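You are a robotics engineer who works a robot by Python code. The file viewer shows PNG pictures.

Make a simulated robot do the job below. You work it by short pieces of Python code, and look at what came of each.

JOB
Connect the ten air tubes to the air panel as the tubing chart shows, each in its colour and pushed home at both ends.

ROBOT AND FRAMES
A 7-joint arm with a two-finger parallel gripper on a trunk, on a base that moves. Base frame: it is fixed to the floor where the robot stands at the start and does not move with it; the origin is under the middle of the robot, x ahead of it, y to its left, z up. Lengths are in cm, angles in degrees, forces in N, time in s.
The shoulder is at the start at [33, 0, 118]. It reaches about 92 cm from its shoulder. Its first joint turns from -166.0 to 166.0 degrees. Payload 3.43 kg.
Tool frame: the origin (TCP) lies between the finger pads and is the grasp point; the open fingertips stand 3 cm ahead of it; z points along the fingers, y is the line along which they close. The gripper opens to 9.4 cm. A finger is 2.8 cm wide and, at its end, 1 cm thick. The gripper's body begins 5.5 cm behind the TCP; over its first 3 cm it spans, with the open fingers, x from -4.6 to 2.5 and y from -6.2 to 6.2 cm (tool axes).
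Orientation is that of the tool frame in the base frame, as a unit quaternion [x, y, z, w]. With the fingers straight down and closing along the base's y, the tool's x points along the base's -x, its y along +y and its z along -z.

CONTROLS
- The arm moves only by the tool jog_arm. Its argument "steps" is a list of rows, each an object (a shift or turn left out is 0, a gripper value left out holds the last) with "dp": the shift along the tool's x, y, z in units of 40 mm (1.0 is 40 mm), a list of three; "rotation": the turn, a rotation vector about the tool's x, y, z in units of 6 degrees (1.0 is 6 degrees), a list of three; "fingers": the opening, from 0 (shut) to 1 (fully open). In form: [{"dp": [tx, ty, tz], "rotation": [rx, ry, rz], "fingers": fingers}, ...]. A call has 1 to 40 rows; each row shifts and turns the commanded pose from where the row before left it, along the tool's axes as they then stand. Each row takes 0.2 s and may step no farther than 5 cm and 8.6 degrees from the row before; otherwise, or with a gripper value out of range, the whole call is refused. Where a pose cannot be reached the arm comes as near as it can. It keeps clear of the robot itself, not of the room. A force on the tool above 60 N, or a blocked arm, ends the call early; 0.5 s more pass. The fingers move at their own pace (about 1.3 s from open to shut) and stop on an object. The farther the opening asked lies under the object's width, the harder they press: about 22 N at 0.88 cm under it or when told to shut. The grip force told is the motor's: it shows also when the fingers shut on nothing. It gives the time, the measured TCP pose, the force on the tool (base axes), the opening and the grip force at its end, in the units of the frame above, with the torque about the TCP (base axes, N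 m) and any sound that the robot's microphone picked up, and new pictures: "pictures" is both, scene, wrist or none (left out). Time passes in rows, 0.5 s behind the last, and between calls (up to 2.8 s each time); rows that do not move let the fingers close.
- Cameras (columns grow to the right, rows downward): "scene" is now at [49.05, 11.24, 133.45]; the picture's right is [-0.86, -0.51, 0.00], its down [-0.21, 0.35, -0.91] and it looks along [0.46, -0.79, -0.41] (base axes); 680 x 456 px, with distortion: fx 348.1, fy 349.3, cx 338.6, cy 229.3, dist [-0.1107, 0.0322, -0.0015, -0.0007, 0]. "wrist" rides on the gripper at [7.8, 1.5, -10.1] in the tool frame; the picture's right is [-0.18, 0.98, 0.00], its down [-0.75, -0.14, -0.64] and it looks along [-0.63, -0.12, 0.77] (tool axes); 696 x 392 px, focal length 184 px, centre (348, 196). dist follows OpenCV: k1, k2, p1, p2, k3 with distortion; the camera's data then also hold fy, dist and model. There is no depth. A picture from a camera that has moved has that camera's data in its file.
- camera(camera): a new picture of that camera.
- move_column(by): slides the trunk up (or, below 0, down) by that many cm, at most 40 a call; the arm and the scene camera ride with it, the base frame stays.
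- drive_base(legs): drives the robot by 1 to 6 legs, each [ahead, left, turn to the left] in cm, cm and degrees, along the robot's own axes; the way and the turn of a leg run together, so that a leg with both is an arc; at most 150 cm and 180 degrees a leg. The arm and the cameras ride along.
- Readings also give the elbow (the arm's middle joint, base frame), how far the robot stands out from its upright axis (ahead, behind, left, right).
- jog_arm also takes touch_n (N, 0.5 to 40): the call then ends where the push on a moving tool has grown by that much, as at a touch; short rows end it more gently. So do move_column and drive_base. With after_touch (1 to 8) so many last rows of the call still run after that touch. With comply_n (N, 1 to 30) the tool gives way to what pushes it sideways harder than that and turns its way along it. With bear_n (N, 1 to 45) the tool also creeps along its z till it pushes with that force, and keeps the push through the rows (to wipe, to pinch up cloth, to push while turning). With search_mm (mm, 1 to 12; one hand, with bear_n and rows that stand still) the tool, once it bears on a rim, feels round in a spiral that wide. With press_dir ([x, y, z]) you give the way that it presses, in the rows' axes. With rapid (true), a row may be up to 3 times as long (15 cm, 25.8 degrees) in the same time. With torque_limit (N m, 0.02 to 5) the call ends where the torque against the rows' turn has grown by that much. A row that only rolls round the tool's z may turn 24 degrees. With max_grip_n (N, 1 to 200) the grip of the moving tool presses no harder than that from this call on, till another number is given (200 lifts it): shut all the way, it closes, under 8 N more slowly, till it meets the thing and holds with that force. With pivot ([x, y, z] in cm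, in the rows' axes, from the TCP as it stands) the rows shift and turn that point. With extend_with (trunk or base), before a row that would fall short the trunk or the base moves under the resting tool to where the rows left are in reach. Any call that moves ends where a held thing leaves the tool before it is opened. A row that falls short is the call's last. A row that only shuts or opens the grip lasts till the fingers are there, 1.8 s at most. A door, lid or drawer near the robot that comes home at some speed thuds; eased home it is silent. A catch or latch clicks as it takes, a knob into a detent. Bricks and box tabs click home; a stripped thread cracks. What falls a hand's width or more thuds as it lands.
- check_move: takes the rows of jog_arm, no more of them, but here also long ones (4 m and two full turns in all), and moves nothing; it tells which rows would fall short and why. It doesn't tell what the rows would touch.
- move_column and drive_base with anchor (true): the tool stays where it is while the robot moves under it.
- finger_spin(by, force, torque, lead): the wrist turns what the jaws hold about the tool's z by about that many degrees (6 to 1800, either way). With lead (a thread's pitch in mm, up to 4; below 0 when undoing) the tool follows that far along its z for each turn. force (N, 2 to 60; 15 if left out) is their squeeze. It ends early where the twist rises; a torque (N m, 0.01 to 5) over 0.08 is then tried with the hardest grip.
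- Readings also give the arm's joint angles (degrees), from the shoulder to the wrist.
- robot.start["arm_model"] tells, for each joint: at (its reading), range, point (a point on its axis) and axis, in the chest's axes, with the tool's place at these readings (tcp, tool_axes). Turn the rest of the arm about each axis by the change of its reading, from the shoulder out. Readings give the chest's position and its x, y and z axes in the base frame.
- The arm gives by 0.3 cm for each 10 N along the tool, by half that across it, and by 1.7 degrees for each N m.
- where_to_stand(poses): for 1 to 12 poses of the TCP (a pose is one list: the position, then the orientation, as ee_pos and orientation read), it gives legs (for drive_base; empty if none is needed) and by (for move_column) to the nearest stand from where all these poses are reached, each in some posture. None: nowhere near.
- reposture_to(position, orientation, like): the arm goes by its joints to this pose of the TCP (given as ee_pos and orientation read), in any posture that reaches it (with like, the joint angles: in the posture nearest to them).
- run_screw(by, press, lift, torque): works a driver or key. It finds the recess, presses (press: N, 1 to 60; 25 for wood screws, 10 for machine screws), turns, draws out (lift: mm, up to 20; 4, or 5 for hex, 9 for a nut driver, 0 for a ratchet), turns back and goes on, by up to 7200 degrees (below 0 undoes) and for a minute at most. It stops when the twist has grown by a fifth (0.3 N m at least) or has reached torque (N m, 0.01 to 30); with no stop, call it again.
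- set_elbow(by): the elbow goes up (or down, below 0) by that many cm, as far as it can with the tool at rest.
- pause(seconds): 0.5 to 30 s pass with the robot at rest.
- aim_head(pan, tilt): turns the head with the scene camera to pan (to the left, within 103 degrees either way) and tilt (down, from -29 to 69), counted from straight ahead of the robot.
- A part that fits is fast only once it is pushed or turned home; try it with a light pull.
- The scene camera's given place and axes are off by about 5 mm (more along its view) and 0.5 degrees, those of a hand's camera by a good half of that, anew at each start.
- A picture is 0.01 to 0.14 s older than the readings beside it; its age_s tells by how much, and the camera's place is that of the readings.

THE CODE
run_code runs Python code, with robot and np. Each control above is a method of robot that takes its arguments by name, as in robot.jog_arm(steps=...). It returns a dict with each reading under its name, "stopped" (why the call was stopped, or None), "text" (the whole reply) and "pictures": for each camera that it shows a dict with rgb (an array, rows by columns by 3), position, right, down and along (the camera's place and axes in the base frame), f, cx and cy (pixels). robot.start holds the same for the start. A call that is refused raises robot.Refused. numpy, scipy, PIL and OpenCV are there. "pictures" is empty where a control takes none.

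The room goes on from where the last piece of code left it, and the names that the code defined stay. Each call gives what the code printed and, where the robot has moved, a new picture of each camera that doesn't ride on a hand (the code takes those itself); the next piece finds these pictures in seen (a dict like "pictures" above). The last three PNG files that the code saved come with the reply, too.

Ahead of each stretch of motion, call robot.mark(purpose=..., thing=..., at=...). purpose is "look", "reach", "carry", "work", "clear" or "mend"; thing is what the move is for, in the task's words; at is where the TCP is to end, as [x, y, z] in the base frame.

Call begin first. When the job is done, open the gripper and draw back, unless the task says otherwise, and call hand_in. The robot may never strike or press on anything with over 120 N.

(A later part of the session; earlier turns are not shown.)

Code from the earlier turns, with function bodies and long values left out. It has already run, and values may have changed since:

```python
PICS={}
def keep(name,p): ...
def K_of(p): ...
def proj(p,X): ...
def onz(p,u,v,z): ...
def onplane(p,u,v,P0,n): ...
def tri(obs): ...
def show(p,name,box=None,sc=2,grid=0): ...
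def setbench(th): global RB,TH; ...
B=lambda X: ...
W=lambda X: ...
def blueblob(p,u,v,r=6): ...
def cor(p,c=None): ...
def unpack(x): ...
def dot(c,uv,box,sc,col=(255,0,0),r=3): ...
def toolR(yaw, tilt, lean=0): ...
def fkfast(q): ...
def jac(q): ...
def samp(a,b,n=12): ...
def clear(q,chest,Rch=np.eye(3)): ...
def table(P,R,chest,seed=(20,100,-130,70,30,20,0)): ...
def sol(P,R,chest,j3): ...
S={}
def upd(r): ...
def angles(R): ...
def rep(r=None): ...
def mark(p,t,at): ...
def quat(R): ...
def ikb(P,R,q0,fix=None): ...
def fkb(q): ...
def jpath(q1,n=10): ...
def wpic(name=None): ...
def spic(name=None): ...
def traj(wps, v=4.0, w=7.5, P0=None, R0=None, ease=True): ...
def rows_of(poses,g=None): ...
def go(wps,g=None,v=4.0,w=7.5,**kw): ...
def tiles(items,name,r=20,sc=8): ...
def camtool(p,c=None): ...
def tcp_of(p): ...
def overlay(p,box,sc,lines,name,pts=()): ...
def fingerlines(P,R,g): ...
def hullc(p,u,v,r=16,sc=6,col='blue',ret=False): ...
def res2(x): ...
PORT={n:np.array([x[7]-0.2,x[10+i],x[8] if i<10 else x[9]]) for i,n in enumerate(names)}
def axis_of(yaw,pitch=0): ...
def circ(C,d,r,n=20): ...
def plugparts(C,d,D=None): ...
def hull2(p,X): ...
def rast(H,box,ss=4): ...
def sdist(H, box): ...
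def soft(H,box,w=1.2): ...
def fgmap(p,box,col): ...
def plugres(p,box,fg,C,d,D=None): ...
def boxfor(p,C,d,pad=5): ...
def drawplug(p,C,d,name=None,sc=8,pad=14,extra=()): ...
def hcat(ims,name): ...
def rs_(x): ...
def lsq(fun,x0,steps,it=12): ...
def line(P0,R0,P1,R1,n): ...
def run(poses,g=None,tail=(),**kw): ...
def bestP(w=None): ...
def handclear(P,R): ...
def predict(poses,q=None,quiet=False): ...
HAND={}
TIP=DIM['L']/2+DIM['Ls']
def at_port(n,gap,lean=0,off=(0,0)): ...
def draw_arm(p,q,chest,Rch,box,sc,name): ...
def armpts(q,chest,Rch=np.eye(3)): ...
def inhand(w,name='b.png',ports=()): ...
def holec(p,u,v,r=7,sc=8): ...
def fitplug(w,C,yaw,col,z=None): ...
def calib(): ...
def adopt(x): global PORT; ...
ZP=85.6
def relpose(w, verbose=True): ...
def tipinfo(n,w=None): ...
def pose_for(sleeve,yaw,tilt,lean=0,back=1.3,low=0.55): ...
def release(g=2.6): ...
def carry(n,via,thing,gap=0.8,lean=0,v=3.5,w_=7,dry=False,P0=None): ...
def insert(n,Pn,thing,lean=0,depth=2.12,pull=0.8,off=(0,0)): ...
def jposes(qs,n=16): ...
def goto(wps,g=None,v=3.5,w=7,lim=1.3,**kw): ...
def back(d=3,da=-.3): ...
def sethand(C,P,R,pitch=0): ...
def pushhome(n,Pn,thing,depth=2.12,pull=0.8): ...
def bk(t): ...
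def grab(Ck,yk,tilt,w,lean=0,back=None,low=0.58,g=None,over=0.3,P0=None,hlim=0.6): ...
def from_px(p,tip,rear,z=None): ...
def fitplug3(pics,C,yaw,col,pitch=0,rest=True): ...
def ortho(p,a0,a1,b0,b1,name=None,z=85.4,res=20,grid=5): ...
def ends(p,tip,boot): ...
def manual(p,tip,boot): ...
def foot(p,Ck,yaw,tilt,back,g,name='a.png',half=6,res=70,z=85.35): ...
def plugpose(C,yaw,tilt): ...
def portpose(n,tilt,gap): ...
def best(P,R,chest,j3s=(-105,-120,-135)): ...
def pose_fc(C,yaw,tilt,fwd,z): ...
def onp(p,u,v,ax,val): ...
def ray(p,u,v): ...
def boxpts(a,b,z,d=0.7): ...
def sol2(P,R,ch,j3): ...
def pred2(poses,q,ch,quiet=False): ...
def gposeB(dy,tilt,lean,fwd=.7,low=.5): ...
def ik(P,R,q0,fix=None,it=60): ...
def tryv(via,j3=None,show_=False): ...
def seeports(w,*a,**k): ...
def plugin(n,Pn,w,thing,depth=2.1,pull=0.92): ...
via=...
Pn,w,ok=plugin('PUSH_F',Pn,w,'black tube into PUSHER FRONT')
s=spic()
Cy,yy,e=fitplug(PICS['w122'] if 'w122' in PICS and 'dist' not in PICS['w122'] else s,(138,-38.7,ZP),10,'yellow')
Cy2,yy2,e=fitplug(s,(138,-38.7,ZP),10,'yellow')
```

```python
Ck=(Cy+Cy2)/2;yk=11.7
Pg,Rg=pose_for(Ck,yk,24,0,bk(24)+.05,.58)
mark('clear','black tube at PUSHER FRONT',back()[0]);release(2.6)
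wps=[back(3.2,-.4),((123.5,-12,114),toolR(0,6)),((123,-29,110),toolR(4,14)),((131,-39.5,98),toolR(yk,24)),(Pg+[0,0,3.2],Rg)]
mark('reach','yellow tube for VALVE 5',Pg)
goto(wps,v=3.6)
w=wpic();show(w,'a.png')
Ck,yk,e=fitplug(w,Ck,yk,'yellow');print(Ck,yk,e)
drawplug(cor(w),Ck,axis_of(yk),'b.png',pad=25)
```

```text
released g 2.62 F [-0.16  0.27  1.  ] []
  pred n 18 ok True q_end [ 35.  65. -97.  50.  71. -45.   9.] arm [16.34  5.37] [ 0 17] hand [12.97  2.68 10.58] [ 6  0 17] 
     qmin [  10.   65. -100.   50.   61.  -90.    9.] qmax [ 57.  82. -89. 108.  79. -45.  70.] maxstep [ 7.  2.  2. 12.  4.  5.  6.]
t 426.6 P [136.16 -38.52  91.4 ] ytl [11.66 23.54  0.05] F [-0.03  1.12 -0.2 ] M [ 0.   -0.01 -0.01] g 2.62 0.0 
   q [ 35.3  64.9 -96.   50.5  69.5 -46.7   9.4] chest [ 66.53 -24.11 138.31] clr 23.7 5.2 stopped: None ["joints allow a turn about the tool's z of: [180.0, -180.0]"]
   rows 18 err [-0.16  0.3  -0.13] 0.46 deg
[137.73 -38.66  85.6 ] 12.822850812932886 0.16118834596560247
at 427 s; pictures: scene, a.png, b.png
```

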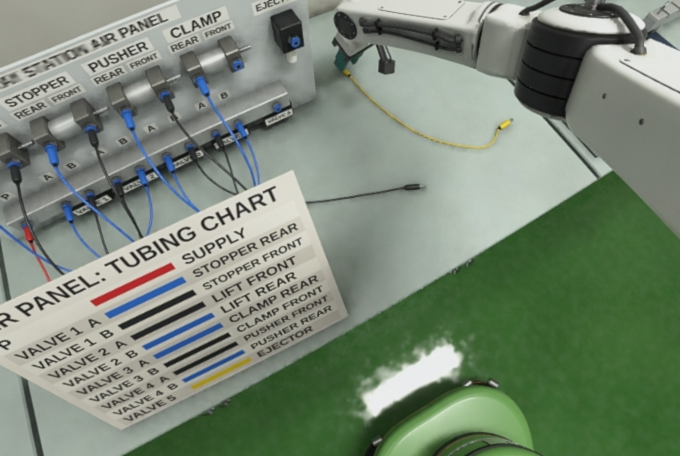

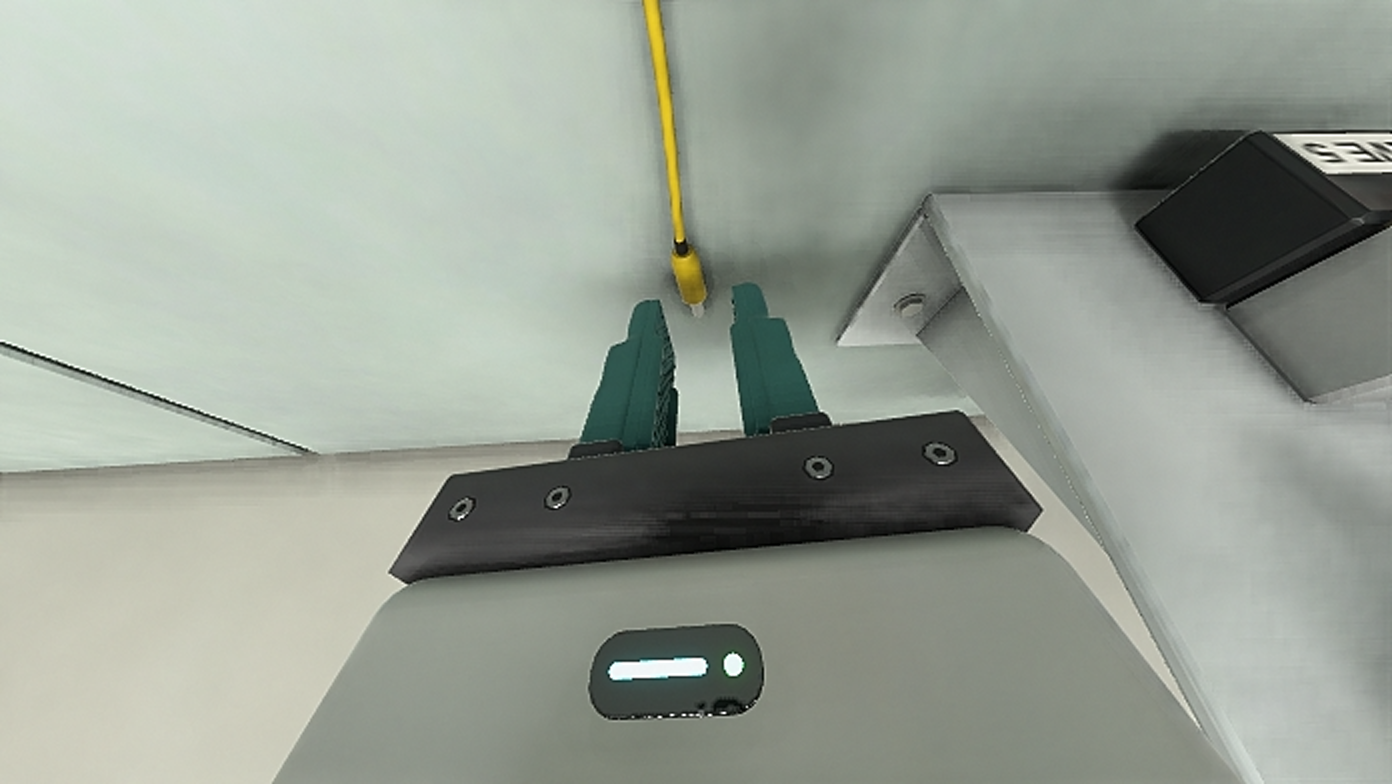

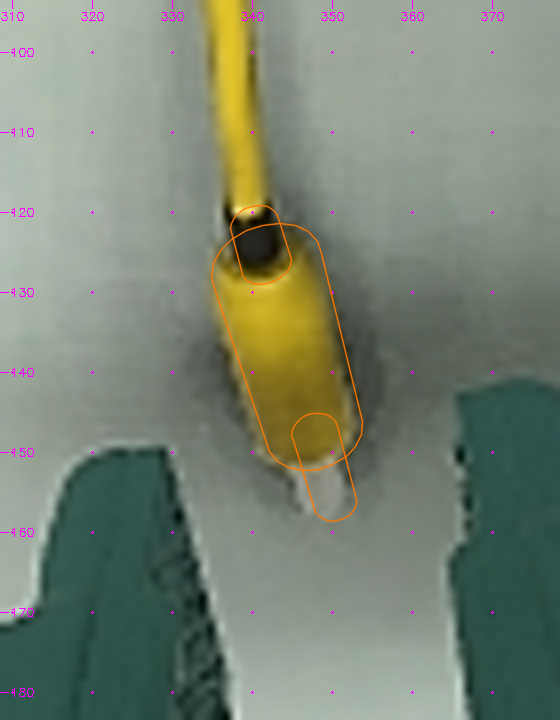

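```python
w,P0=grab(Ck,yk,24,w,back=bk(24)+.05)
t=HAND['tilt']
via=[(P0+[-1.2,-.3,4.5],S['R']),((128,-37.5,101),toolR(20,t)),((122.5,-30,102),toolR(20,t)),((122.6,-21.5,100),toolR(8,t)),((123.6,-19.1,97.5),toolR(1,t))]
o=carry('5',via,'',dry=True)
```

```text
pred n 12 ok True q_end [ 27.  63. -93.  35.  77. -42.  -3.] arm [19.25  4.61] [11 11] hand [33.44  3.95  7.08] [ 0  0 11] 
     qmin [ 27.  63. -96.  35.  70. -46.  -3.] qmax [ 34.  65. -93.  49.  77. -42.   8.] maxstep [1. 0. 0. 2. 1. 1. 2.]
t 430.6 P [136.25 -39.13  88.34] ytl [12.67 23.65 -0.16] F [0.18 1.57 1.1 ] M [0.05 0.05 0.03] g 1.01 21.8 
   q [ 29.3  62.6 -93.1  37.8  75.1 -43.   -1.1] chest [ 66.53 -24.11 138.31] clr 20.2 5.0 stopped: None ['mean force: [-0.54, 0.72, 1.47]', "joints allow a turn about the tool's z of: [180.0, -170.0]", 'a touch in row 12; it went on from row 13']
   grasp P [136.25 -39.16  88.37] aim [136.39 -38.96  88.33]
   hand [-0.32  0.    3.16] tilt 23.7
  pred n 13 ok True q_end [  43.   57. -102.   98.   34.  -73.   64.] arm [3.11 5.72] [12  0] hand [8.68 4.25 9.33] [11 11  0] 
     qmin [  34.   57. -102.   47.   34.  -75.    5.] qmax [ 61.  70. -95. 108.  71. -45.  64.] maxstep [ 7.  3.  2. 12.  4.  4.  8.]
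  pred n 1 ok True q_end [  40.   58. -100.   93.   36.  -71.   62.] arm [5.06 4.86] [0 0] hand [11.47  2.42 14.85] [0 0 0] 
     qmin [  40.   58. -100.   93.   36.  -71.   62.] qmax [  40.   58. -100.   93.   36.  -71.   62.] maxstep
at 431 s; pictures: scene, b.png
```

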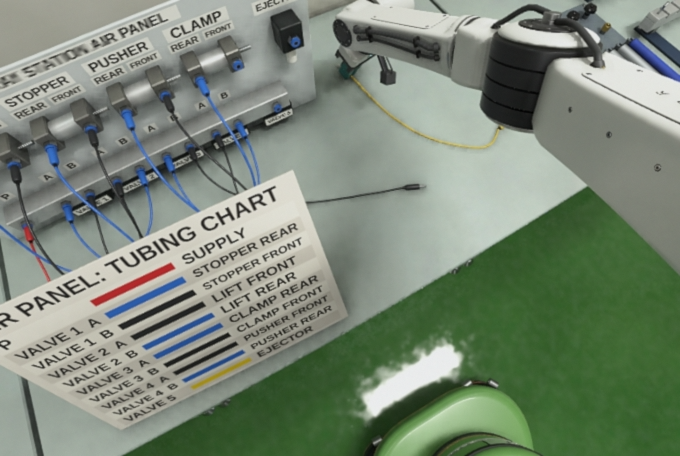

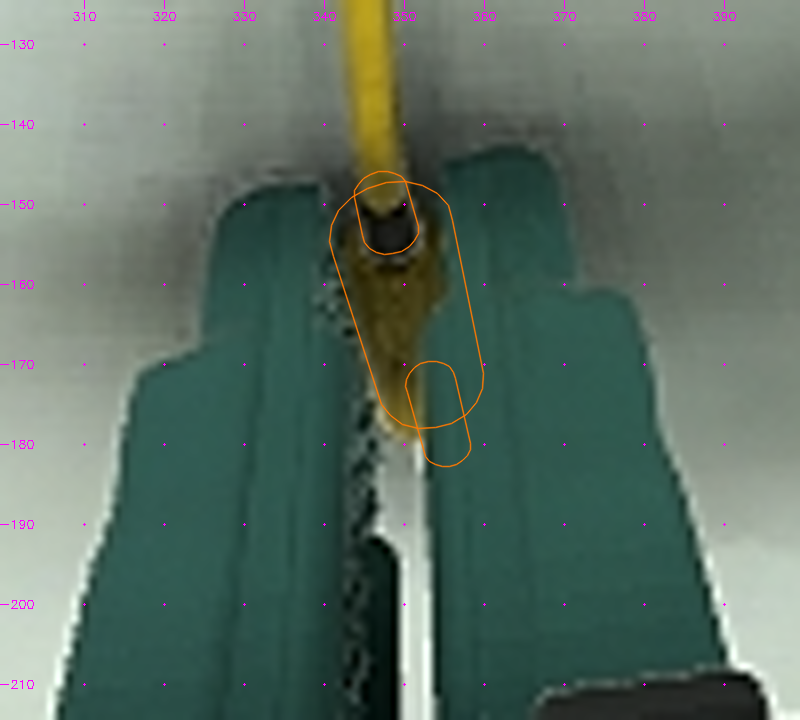

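```python
w=wpic()
c0=HAND['c'].copy()
HAND['c']=c0+HAND['d']*0.17
inhand(w,'b.png');print(HAND,S['g'])
```

```text
{'c': array([-0.48,  0.  ,  3.23]), 'd': array([-0.92,  0.  ,  0.4 ]), 'tilt': 23.652282046163414} 1.01
at 431 s; pictures: b.png
```

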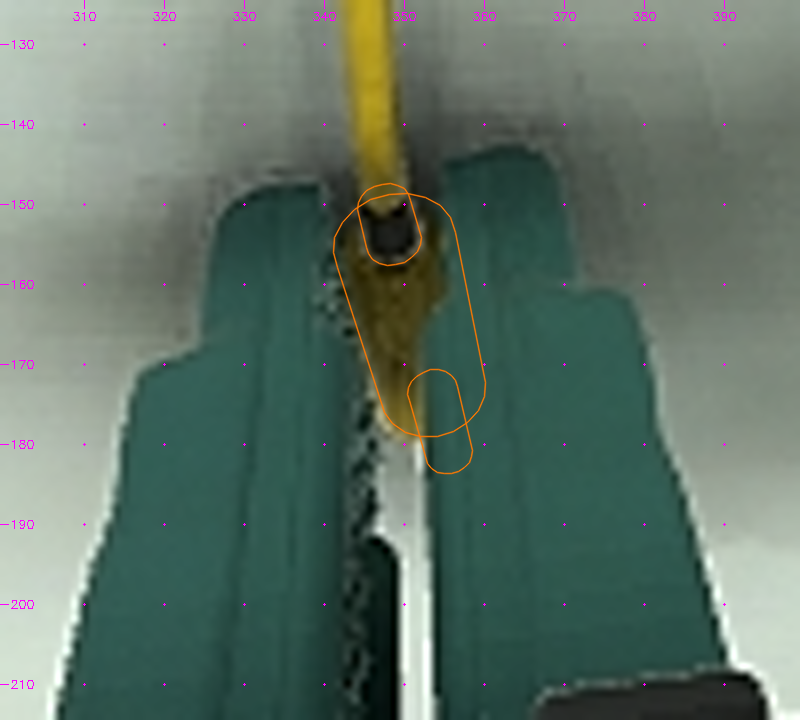

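```python
mark('mend','yellow tube for VALVE 5',P0+0.4*axis_of(yk))
release(1.9)
w=wpic();Ck,yk,e=fitplug(w,(P0+S['R']@HAND['c']),yk,'yellow');print(Ck,yk,e)
drawplug(cor(w),Ck,axis_of(yk),'a.png',pad=25)
P0=bestP(w);Pg,Rg=pose_for(Ck,yk,23,0,bk(23)-.05,.58);print(P0,Pg)
poses=line(P0,S['R'],Pg+[0,0,.25],Rg,2)+line(Pg+[0,0,.25],Rg,Pg-[0,0,.3],Rg,5)[1:]
r=upd(robot.jog_arm(steps=rows_of(poses)+[{'fingers':0.0}],touch_n=3.5,after_touch=1));rep()
w=wpic();P0=bestP(w);sethand(Ck,P0,S['R']);inhand(w,'b.png')
```

```text
released g 1.88 F [ 0.05 -0.71  1.7 ] []
[137.8  -38.83  85.6 ] 8.463948165082233 0.3106723327228209
[136.19 -39.28  88.36] [136.57 -39.01  88.33]
t 434.4 P [136.58 -38.87  88.21] ytl [ 8.63 22.95  0.08] F [0.46 0.71 1.2 ] M [0.04 0.02 0.  ] g 1.03 21.9 
   q [ 26.5  62.7 -92.6  34.4  74.5 -43.5   3. ] chest [ 66.53 -24.11 138.31] clr 18.7 3.9 stopped: None ['mean force: [-0.24, 0.1, 1.16]', "joints allow a turn about the tool's z of: [190.0, -180.0]", 'a touch in row 7; it went on from row 8']
   hand [-0.03  0.    2.93] tilt 23.0
at 434 s; pictures: scene, a.png, b.png
```

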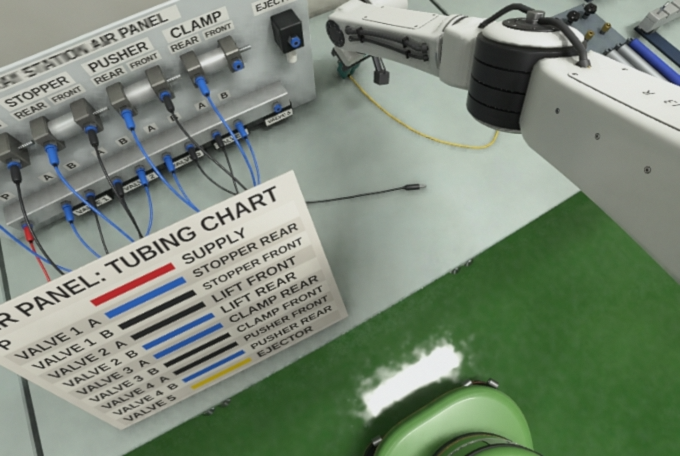

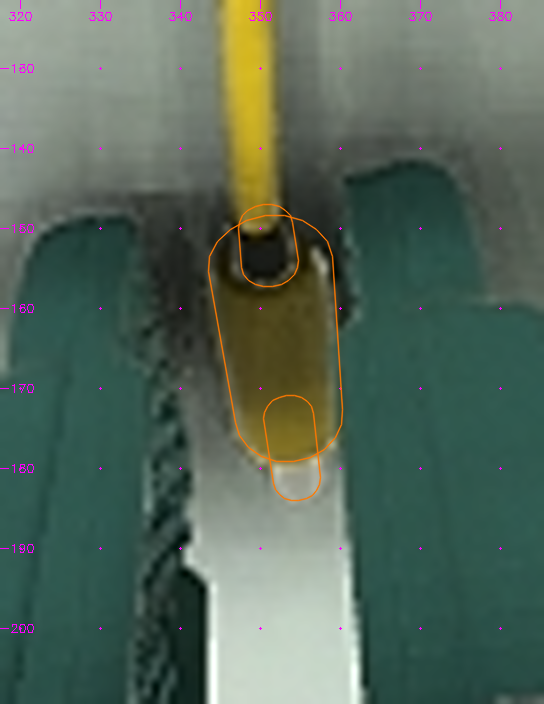

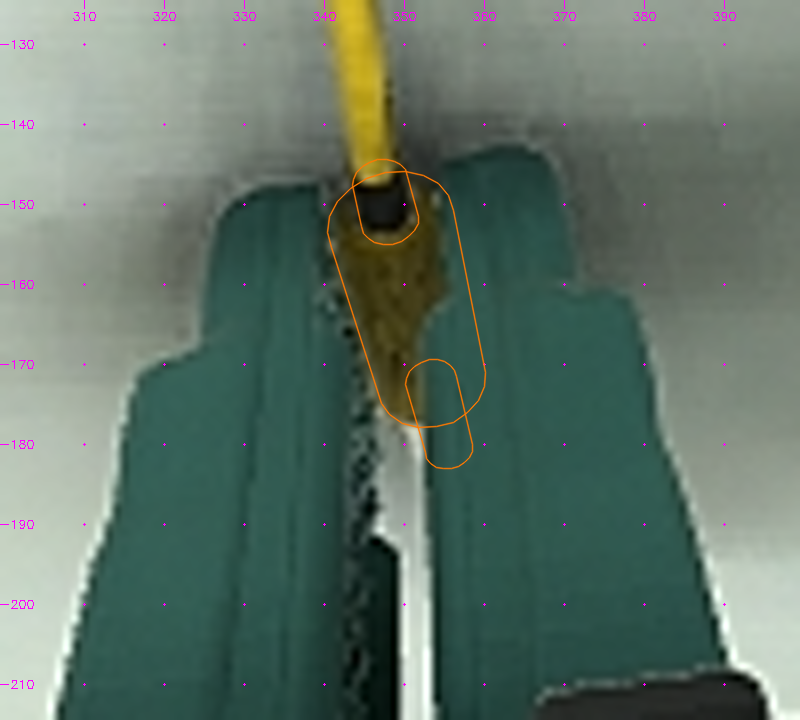

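```python
t=HAND['tilt']
via=[(P0+[-1.2,-.3,4.5],S['R']),((128,-37.5,101),toolR(18,t)),((122.5,-30,102),toolR(18,t)),((122.7,-21.5,100),toolR(8,t)),((123.7,-19.1,97.5),toolR(1,t))]
Pn,w=carry('5',via,'yellow tube to VALVE 5')
s=spic();ortho(s,85,145,-75,5,'c.png',res=14)
```

```text
pred n 13 ok True q_end [  42.   57. -102.   97.   36.  -73.   63.] arm [3.63 4.8 ] [12  0] hand [8.69 4.06 9.29] [10 11  0] 
     qmin [  32.   57. -102.   45.   36.  -75.   10.] qmax [ 61.  69. -94. 108.  70. -46.  63.] maxstep [ 7.  3.  2. 13.  4.  4.  8.]
  pred n 1 ok True q_end [  39.   59. -100.   92.   38.  -71.   62.] arm [5.61 4.39] [0 0] hand [11.86  2.04 14.82] [0 0 0] 
     qmin [  39.   59. -100.   92.   38.  -71.   62.] qmax [  39.   59. -100.   92.   38.  -71.   62.] maxstep 
t 437.5 P [124.45 -18.82  95.4 ] ytl [ 0.3  23.18  0.03] F [-0.21 -0.45  0.5 ] M [0.   0.   0.01] g 1.03 21.9 
   q [  42.4   56.6 -100.8   96.7   34.9  -73.    62.4] chest [ 66.52 -24.11 138.26] clr 3.7 6.4 stopped: None ["joints allow a turn about the tool's z of: [140.0, -280.0]"]
   rows 13 err [ 0.19  0.08 -0.3 ] 0.38 deg
   relpose [] [0. 0. 0. 0. 0. 0.] rms 0.00
   tip-port cam [-0.66 -0.08 -0.29] read [-0.64 -0.01 -0.22] w145
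at 437 s; pictures: scene, a.png, b.png, c.png
```

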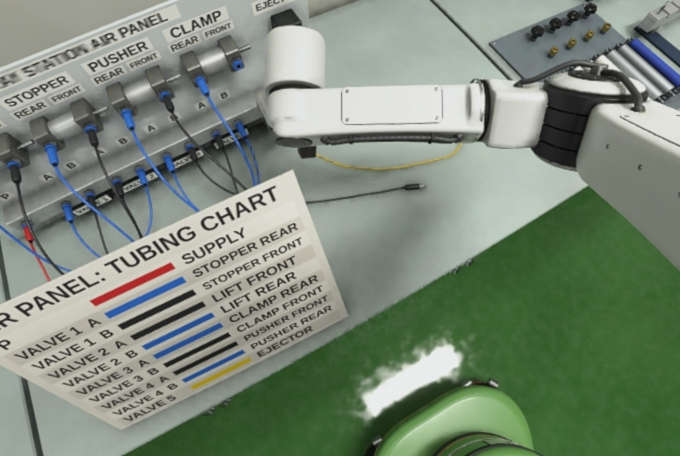

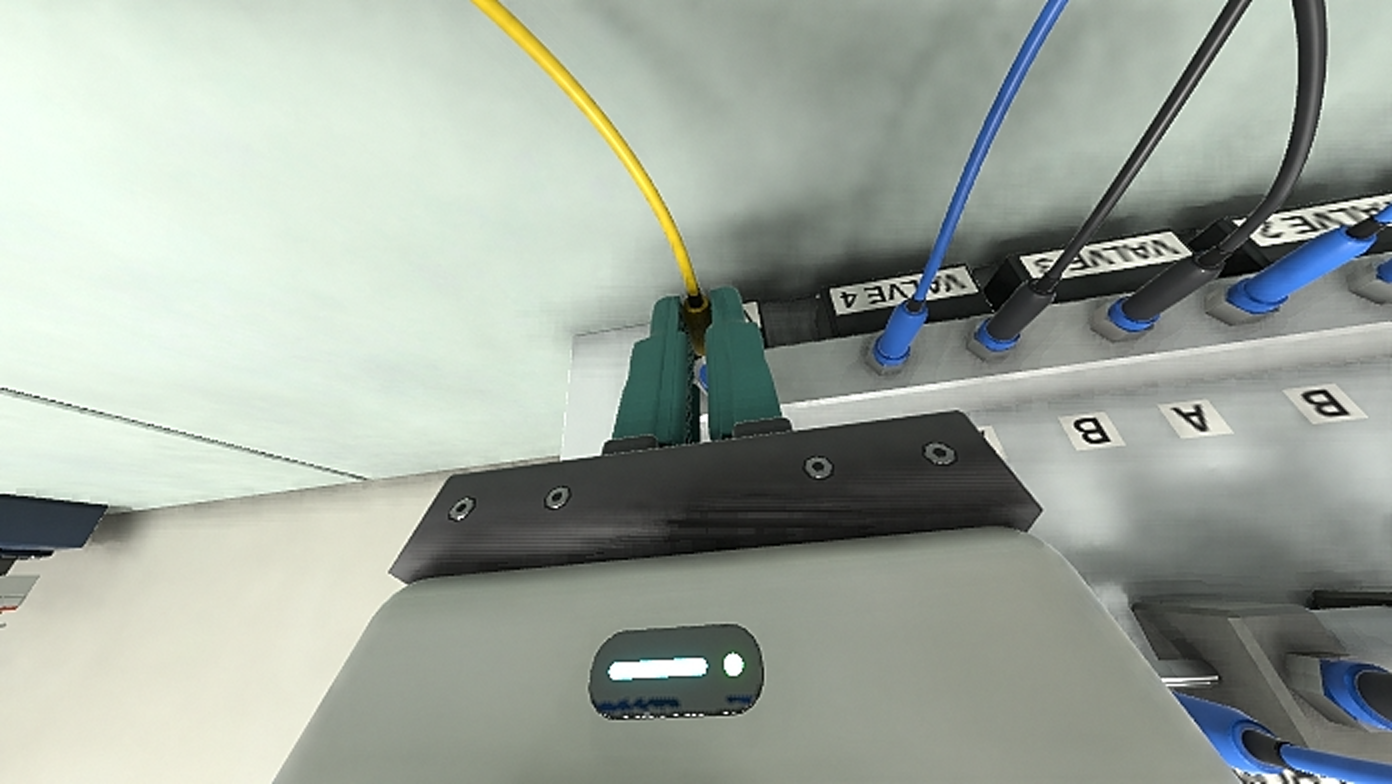

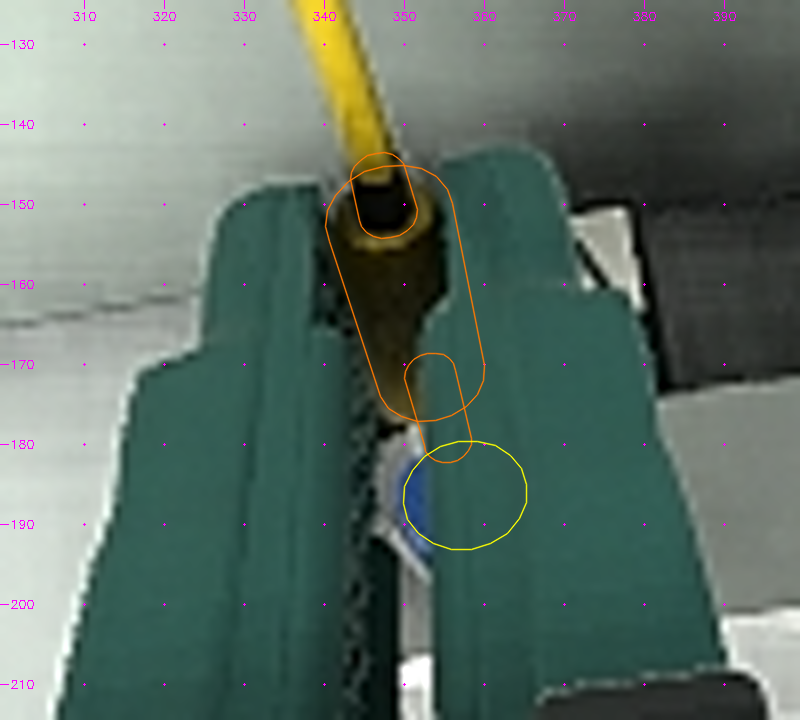

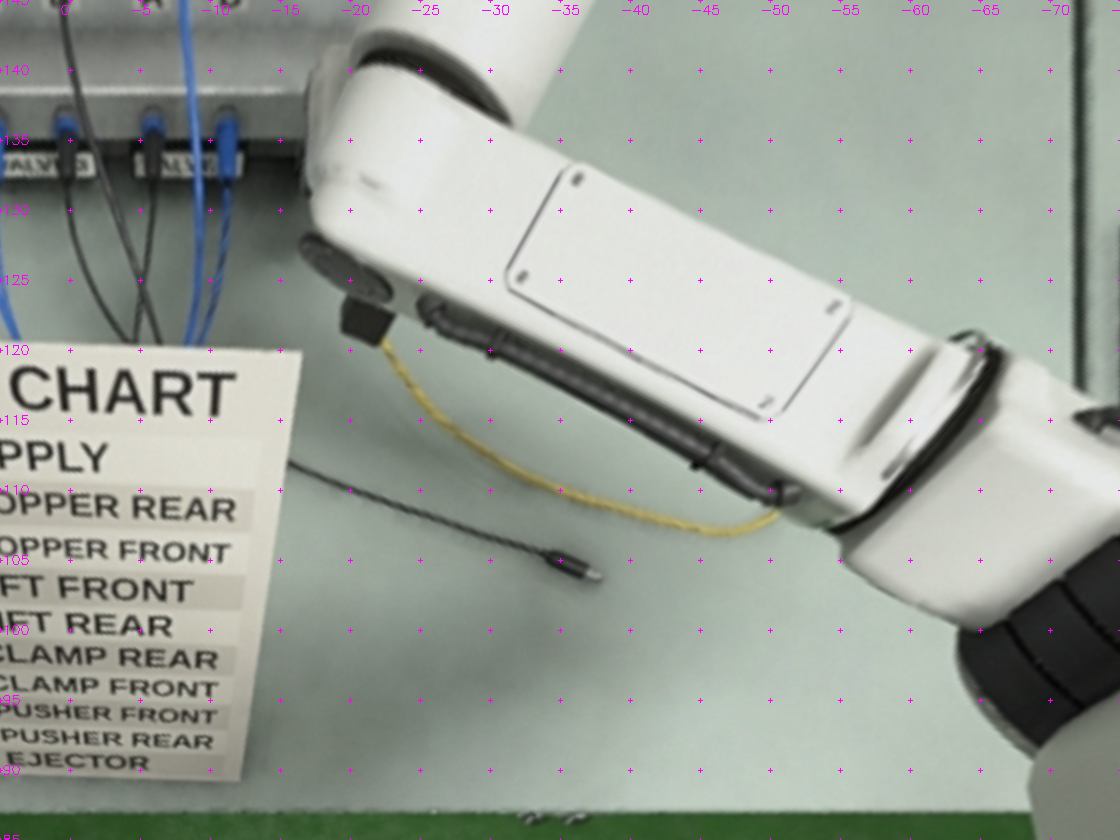

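```python
Pn,w,ok=plugin('5',Pn,w,'yellow tube into VALVE 5',depth=2.15)
```

```text
t 438.2 P [124.73 -18.97  95.82] ytl [-0.16 23.31  0.14] F [ 0.37  0.18 -0.3 ] M [-0.02 -0.02  0.03] g 1.03 21.7 
   q [  42.    56.8 -100.2   96.5   35.3  -73.5   62.5] chest [ 66.53 -24.1  138.26] clr 4.0 6.2 stopped: None ["joints allow a turn about the tool's z of: [140.0, -280.0]"]
   rows 2 err [ 0.03 -0.07  0.12]
   relpose [] [0. 0. 0. 0. 0. 0.] rms 0.00
   tip-port cam [-0.26 -0.12  0.17] read [-0.33 -0.09  0.18] w147
t 441.9 P [126.55 -18.72  95.72] ytl [-0.34 22.76 -0.23] F [ 5.84 -1.53  0.8 ] M [-0.01 -0.18  0.  ] g 1.03 21.9 
   q [ 39.1  57.9 -98.9  92.2  37.1 -71.9  61.6] chest [ 66.63 -23.98 138.12] clr 5.4 4.3 stopped: None ["joints allow a turn about the tool's z of: [140.0, -270.0]", 'heard: snap']
   rows 17 err [0.26 0.18 0.02]
   relpose [] [0. 0. 0. 0. 0. 0.] rms 0.00
   tip-port cam [ 1.44 -0.02 -0.09] read [ 1.45  0.1  -0.05] w148
   INSERT 5 ok depth 1.44 pull 5.8
at 442 s; pictures: scene, b.png, a.png
```

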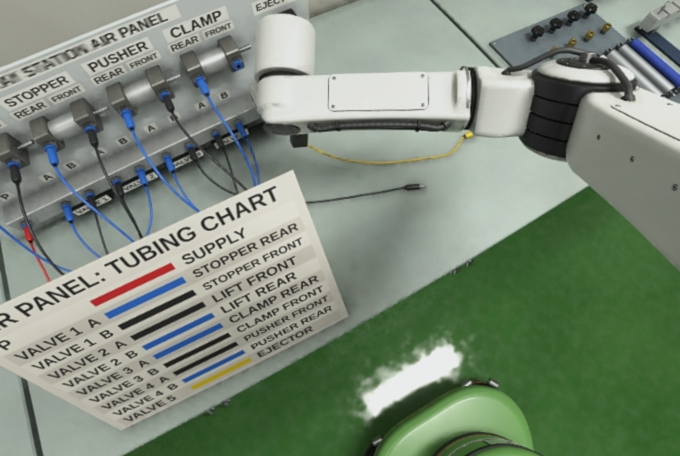

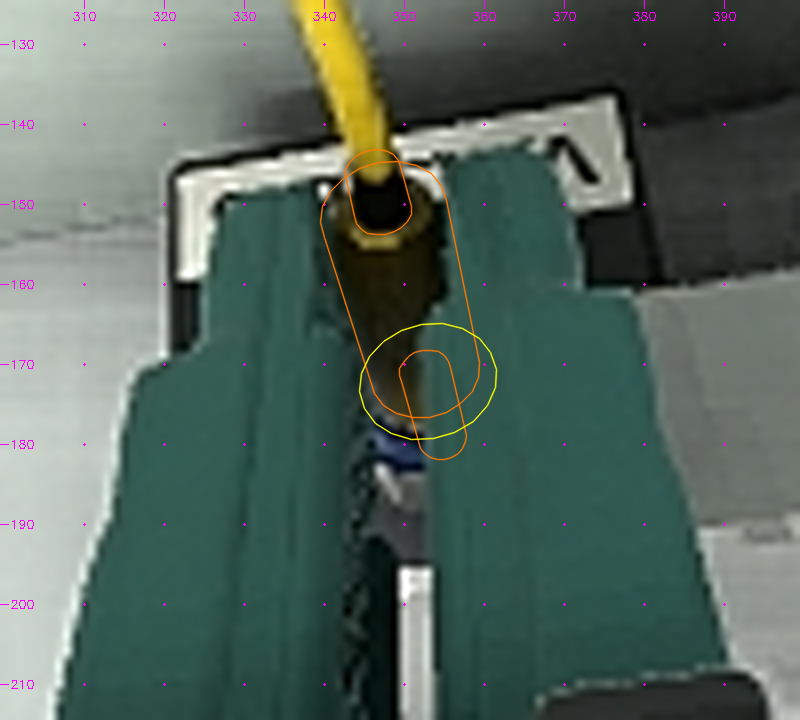

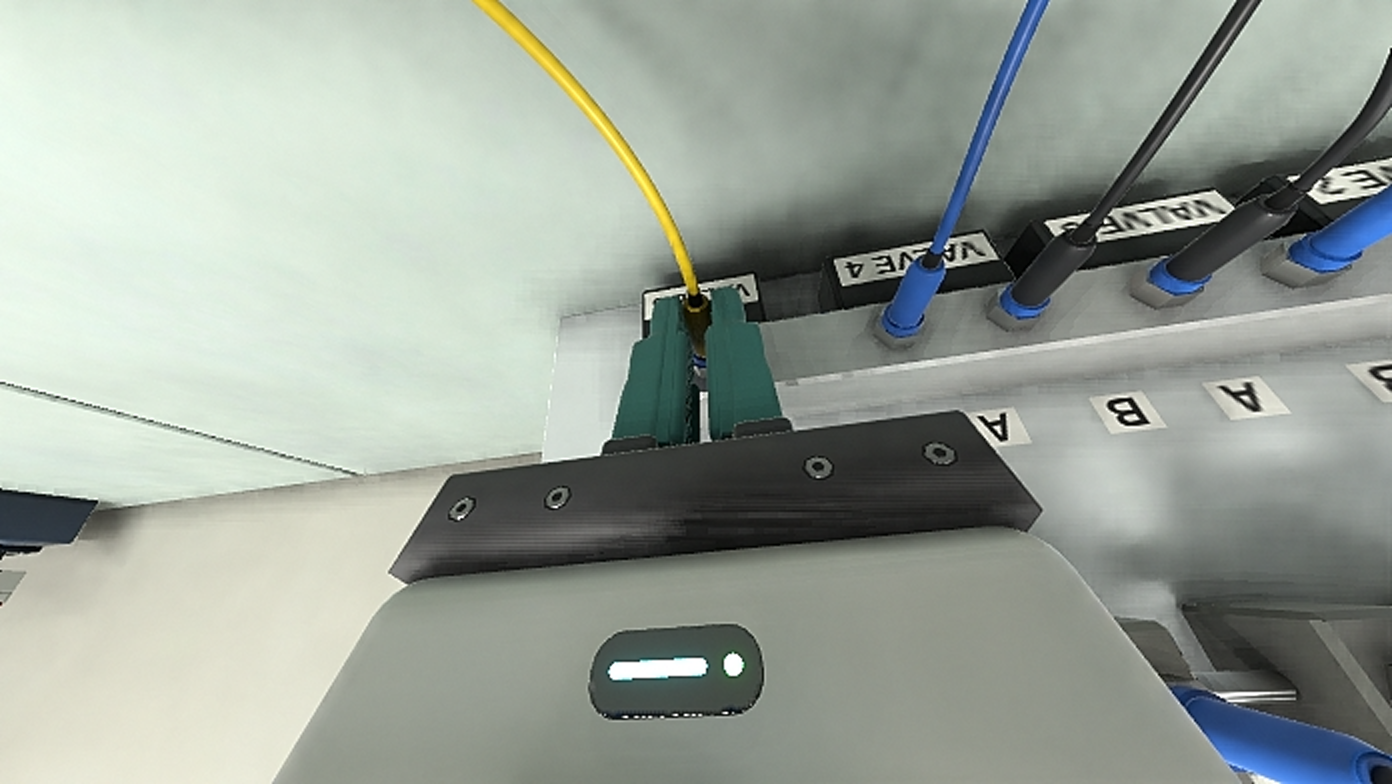

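```python
s=spic();Ck,yk,e=fitplug(s,(104.6,-35.7,ZP),-118,'black');print(Ck,yk,e)
Pg,Rg=pose_for(Ck,yk,0,0,bk(0)+.12,.58)
wps=[back(2.8,-.3),((122.5,-27,101.5),toolR(-16,16)),((116,-35,101),toolR(-58,7)),((107.5,-36.5,96.5),toolR(yk+14,1)),(Pg+[0,0,3.4],Rg)]
o=predict(traj(wps,3.8,7));o=predict([0,(Pg,Rg)],o[-1][1])
print(robot.check_move(steps=rows_of(traj(wps+[(Pg,Rg)],3.8,7)))['text'])
```

```text
[104.62 -35.34  85.6 ] -112.91070827156156 0.07222363878133777
  pred n 19 ok True q_end [  84.   28.  -98.  114.   29. -108.  137.] arm [5.04 5.45] [0 0] hand [ 8.32  2.31 11.92] [ 1  0 18] 
     qmin [  41.   28.  -98.   97.   29. -111.   63.] qmax [ 84.  60. -88. 116.  47. -75. 137.] maxstep [4. 4. 4. 4. 5. 6. 5.]
  pred n 1 ok True q_end [  86.   27. -101.  109.   27. -102.  135.] arm [12.33 22.39] [0 0] hand [16.04 17.85  8.52] [0 0 0] 
     qmin [  86.   27. -101.  109.   27. -102.  135.] qmax [  86.   27. -101.  109.   27. -102.  135.] maxstep 
every row is in reach
at 442 s; pictures: scene
```

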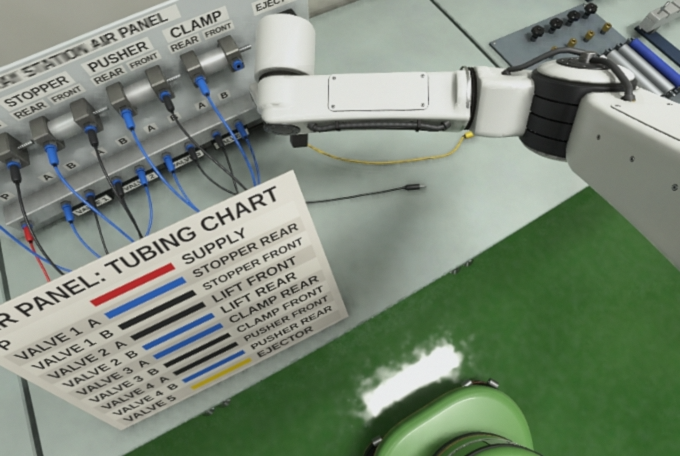

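```python
mark('clear','yellow tube at VALVE 5',back()[0]);release(2.6)
wps[0]=back(2.8,-.3)
mark('reach','black tube of VALVE 3 B, free plug',Pg)
goto(wps,v=3.8)
w=wpic();show(w,'a.png')
Ck,yk,e=fitplug(w,Ck,yk,'black');print(Ck,yk,e)
drawplug(cor(w),Ck,axis_of(yk),'b.png',pad=25)
```

```text
released g 2.63 F [0.39 0.08 0.6 ] []
  pred n 19 ok True q_end [  84.   28.  -98.  114.   29. -108.  136.] arm [4.9 5.6] [0 0] hand [ 8.18  2.37 11.92] [ 1  0 18] 
     qmin [  41.   28.  -99.   97.   29. -111.   63.] qmax [ 84.  60. -88. 116.  47. -75. 136.] maxstep [4. 4. 4. 4. 5. 6. 5.]
t 447.3 P [104.45 -35.31  91.21] ytl [-112.68    0.15    0.05] F [-1.27 -0.27 -0.6 ] M [ 0.   -0.01  0.02] g 2.63 0.1 
   q [  83.9   39.7 -106.5  115.9   38.3 -100.   147. ] chest [ 66.6  -24.02 138.24] clr 13.4 22.7 stopped: None ["joints allow a turn about the tool's z of: [50.0, -360.0]"]
   rows 19 err [-0.31 -0.3  -0.21] 0.29 deg
[104.92 -35.33  85.6 ] -113.39559411116703 0.2598091070382914
at 447 s; pictures: scene, a.png, b.png
```

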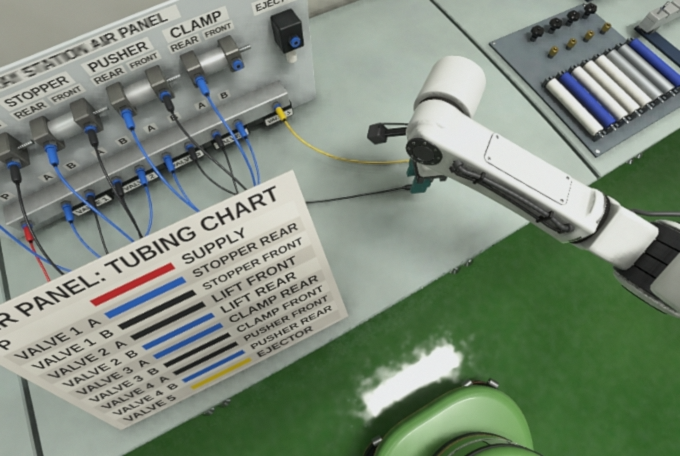

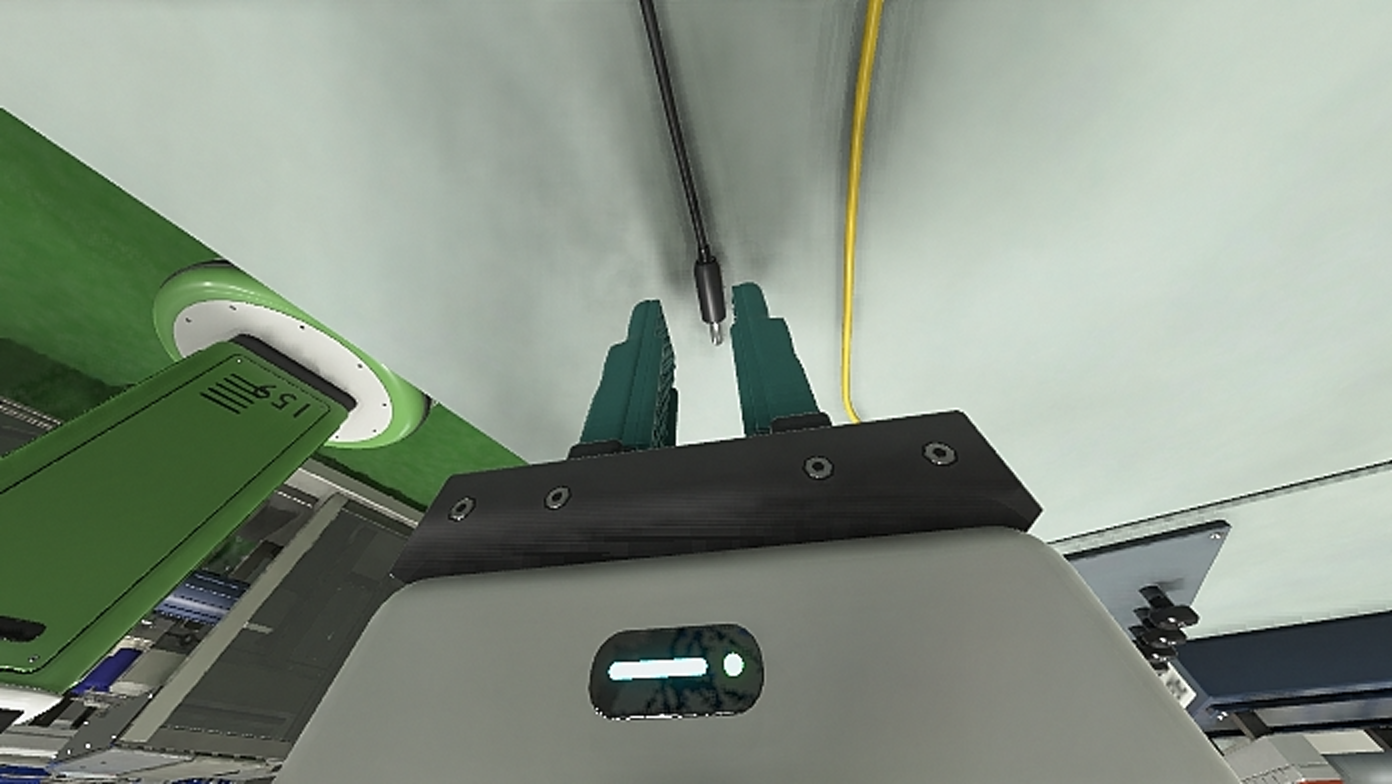

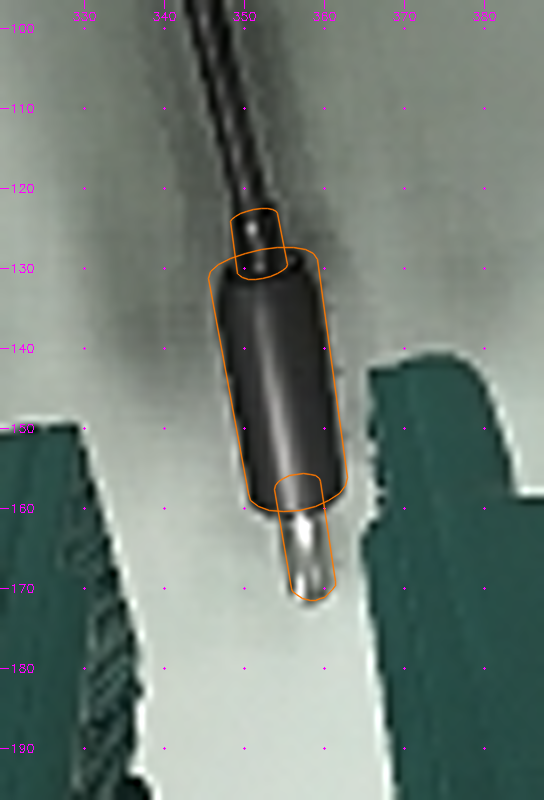

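```python
w,P0=grab(Ck,yk,0,w,back=bk(0)+.12)
t=HAND['tilt']
via=[(P0+[1,.5,5],S['R']),((112.5,-30,101.5),toolR(-80,t)),((118.5,-22,108),toolR(-42,t)),((122.3,-15.2,109.2),toolR(-8,t))]
o=carry('CLAMP_F',via,'',dry=True)
```

```text
pred n 12 ok True q_end [  83.   38. -108.  110.   36.  -95.  146.] arm [12.87 22.07] [11 11] hand [15.19 17.1   8.22] [ 0  3 11] 
     qmin [  83.   38. -108.  110.   36.  -99.  146.] qmax [  84.   39. -107.  115.   38.  -95.  147.] maxstep [0. 0. 0. 1. 0. 1. 0.]
t 450.9 P [105.04 -35.01  88.11] ytl [-113.19   -0.36    0.06] F [-0.16 -1.67  0.4 ] M [ 0.02 -0.03  0.02] g 1.02 21.9 
   q [  83.1   38.4 -108.   110.6   36.5  -95.3  146.1] chest [ 66.6  -24.04 138.1 ] clr 12.9 22.1 stopped: None ['mean force: [-0.35, -0.05, 1.22]', "joints allow a turn about the tool's z of: [50.0, -360.0]", 'a touch in row 12; it went on from row 13']
   grasp P [105.07 -35.01  88.03] aim [105.06 -35.01  88.02]
   hand [-0.37  0.    2.43] tilt -0.4
  pred n 19 ok True q_end [ 27.  73. -85.  89.  73. -95.  59.] arm [12.82  6.06] [ 3 18] hand [ 8.64  4.48 10.6 ] [ 7 18  0] 
     qmin [  27.   39. -106.   89.   38. -104.   59.] qmax [ 82.  73. -84. 117.  73. -95. 148.] maxstep [4. 3. 4. 5. 4. 4. 9.]
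  pred n 1 ok True q_end [ 24.  74. -84.  82.  73. -94.  56.] arm [17.47  4.03] [0 0] hand [14.45  2.18 28.94] [0 0 0] 
     qmin [ 24.  74. -84.  82.  73. -94.  56.] qmax [ 24.  74. -84.  82.  73. -94.  56.] maxstep
at 451 s; pictures: scene, b.png
```

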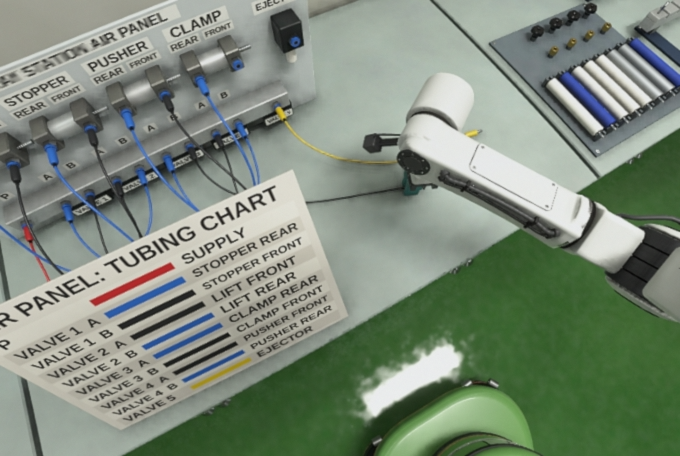

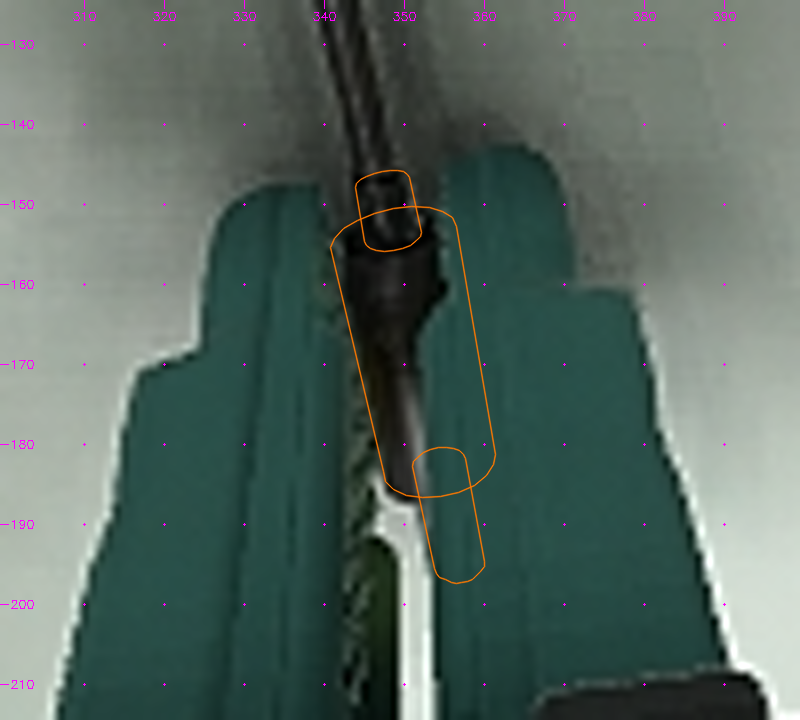

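```python
Pn,w=carry('CLAMP_F',via,'black tube of VALVE 3 B to CLAMP FRONT')
```

```text
pred n 19 ok True q_end [ 27.  73. -85.  89.  73. -95.  59.] arm [12.82  6.06] [ 3 18] hand [ 8.64  4.48 10.6 ] [ 7 18  0] 
     qmin [  27.   39. -106.   89.   38. -104.   59.] qmax [ 82.  73. -84. 117.  73. -95. 148.] maxstep [4. 3. 4. 5. 4. 4. 9.]
  pred n 1 ok True q_end [ 24.  74. -84.  82.  73. -94.  56.] arm [17.47  4.03] [0 0] hand [14.45  2.18 28.94] [0 0 0] 
     qmin [ 24.  74. -84.  82.  73. -94.  56.] qmax [ 24.  74. -84.  82.  73. -94.  56.] maxstep 
t 455.3 P [125.4  -14.28 108.02] ytl [-0.4  -0.34 -0.04] F [-0.14  0.18 -0.4 ] M [ 0.06 -0.02 -0.01] g 1.02 22.0 
   q [ 27.1  74.7 -87.7  87.4  74.9 -91.7  59.6] chest [ 66.52 -24.09 138.29] clr 17.0 5.6 stopped: None ["joints allow a turn about the tool's z of: [120.0, -230.0]"]
   rows 19 err [ 0.32 -0.1  -0.43] 0.40 deg
   relpose ['EJECT'] [-0.02  0.01 -0.03  0.01  0.01 -0.  ] rms 0.02
   tip-port cam [-0.35 -0.25 -0.52] read [-0.44 -0.18 -0.45] w152
at 455 s; pictures: scene, a.png, b.png
```

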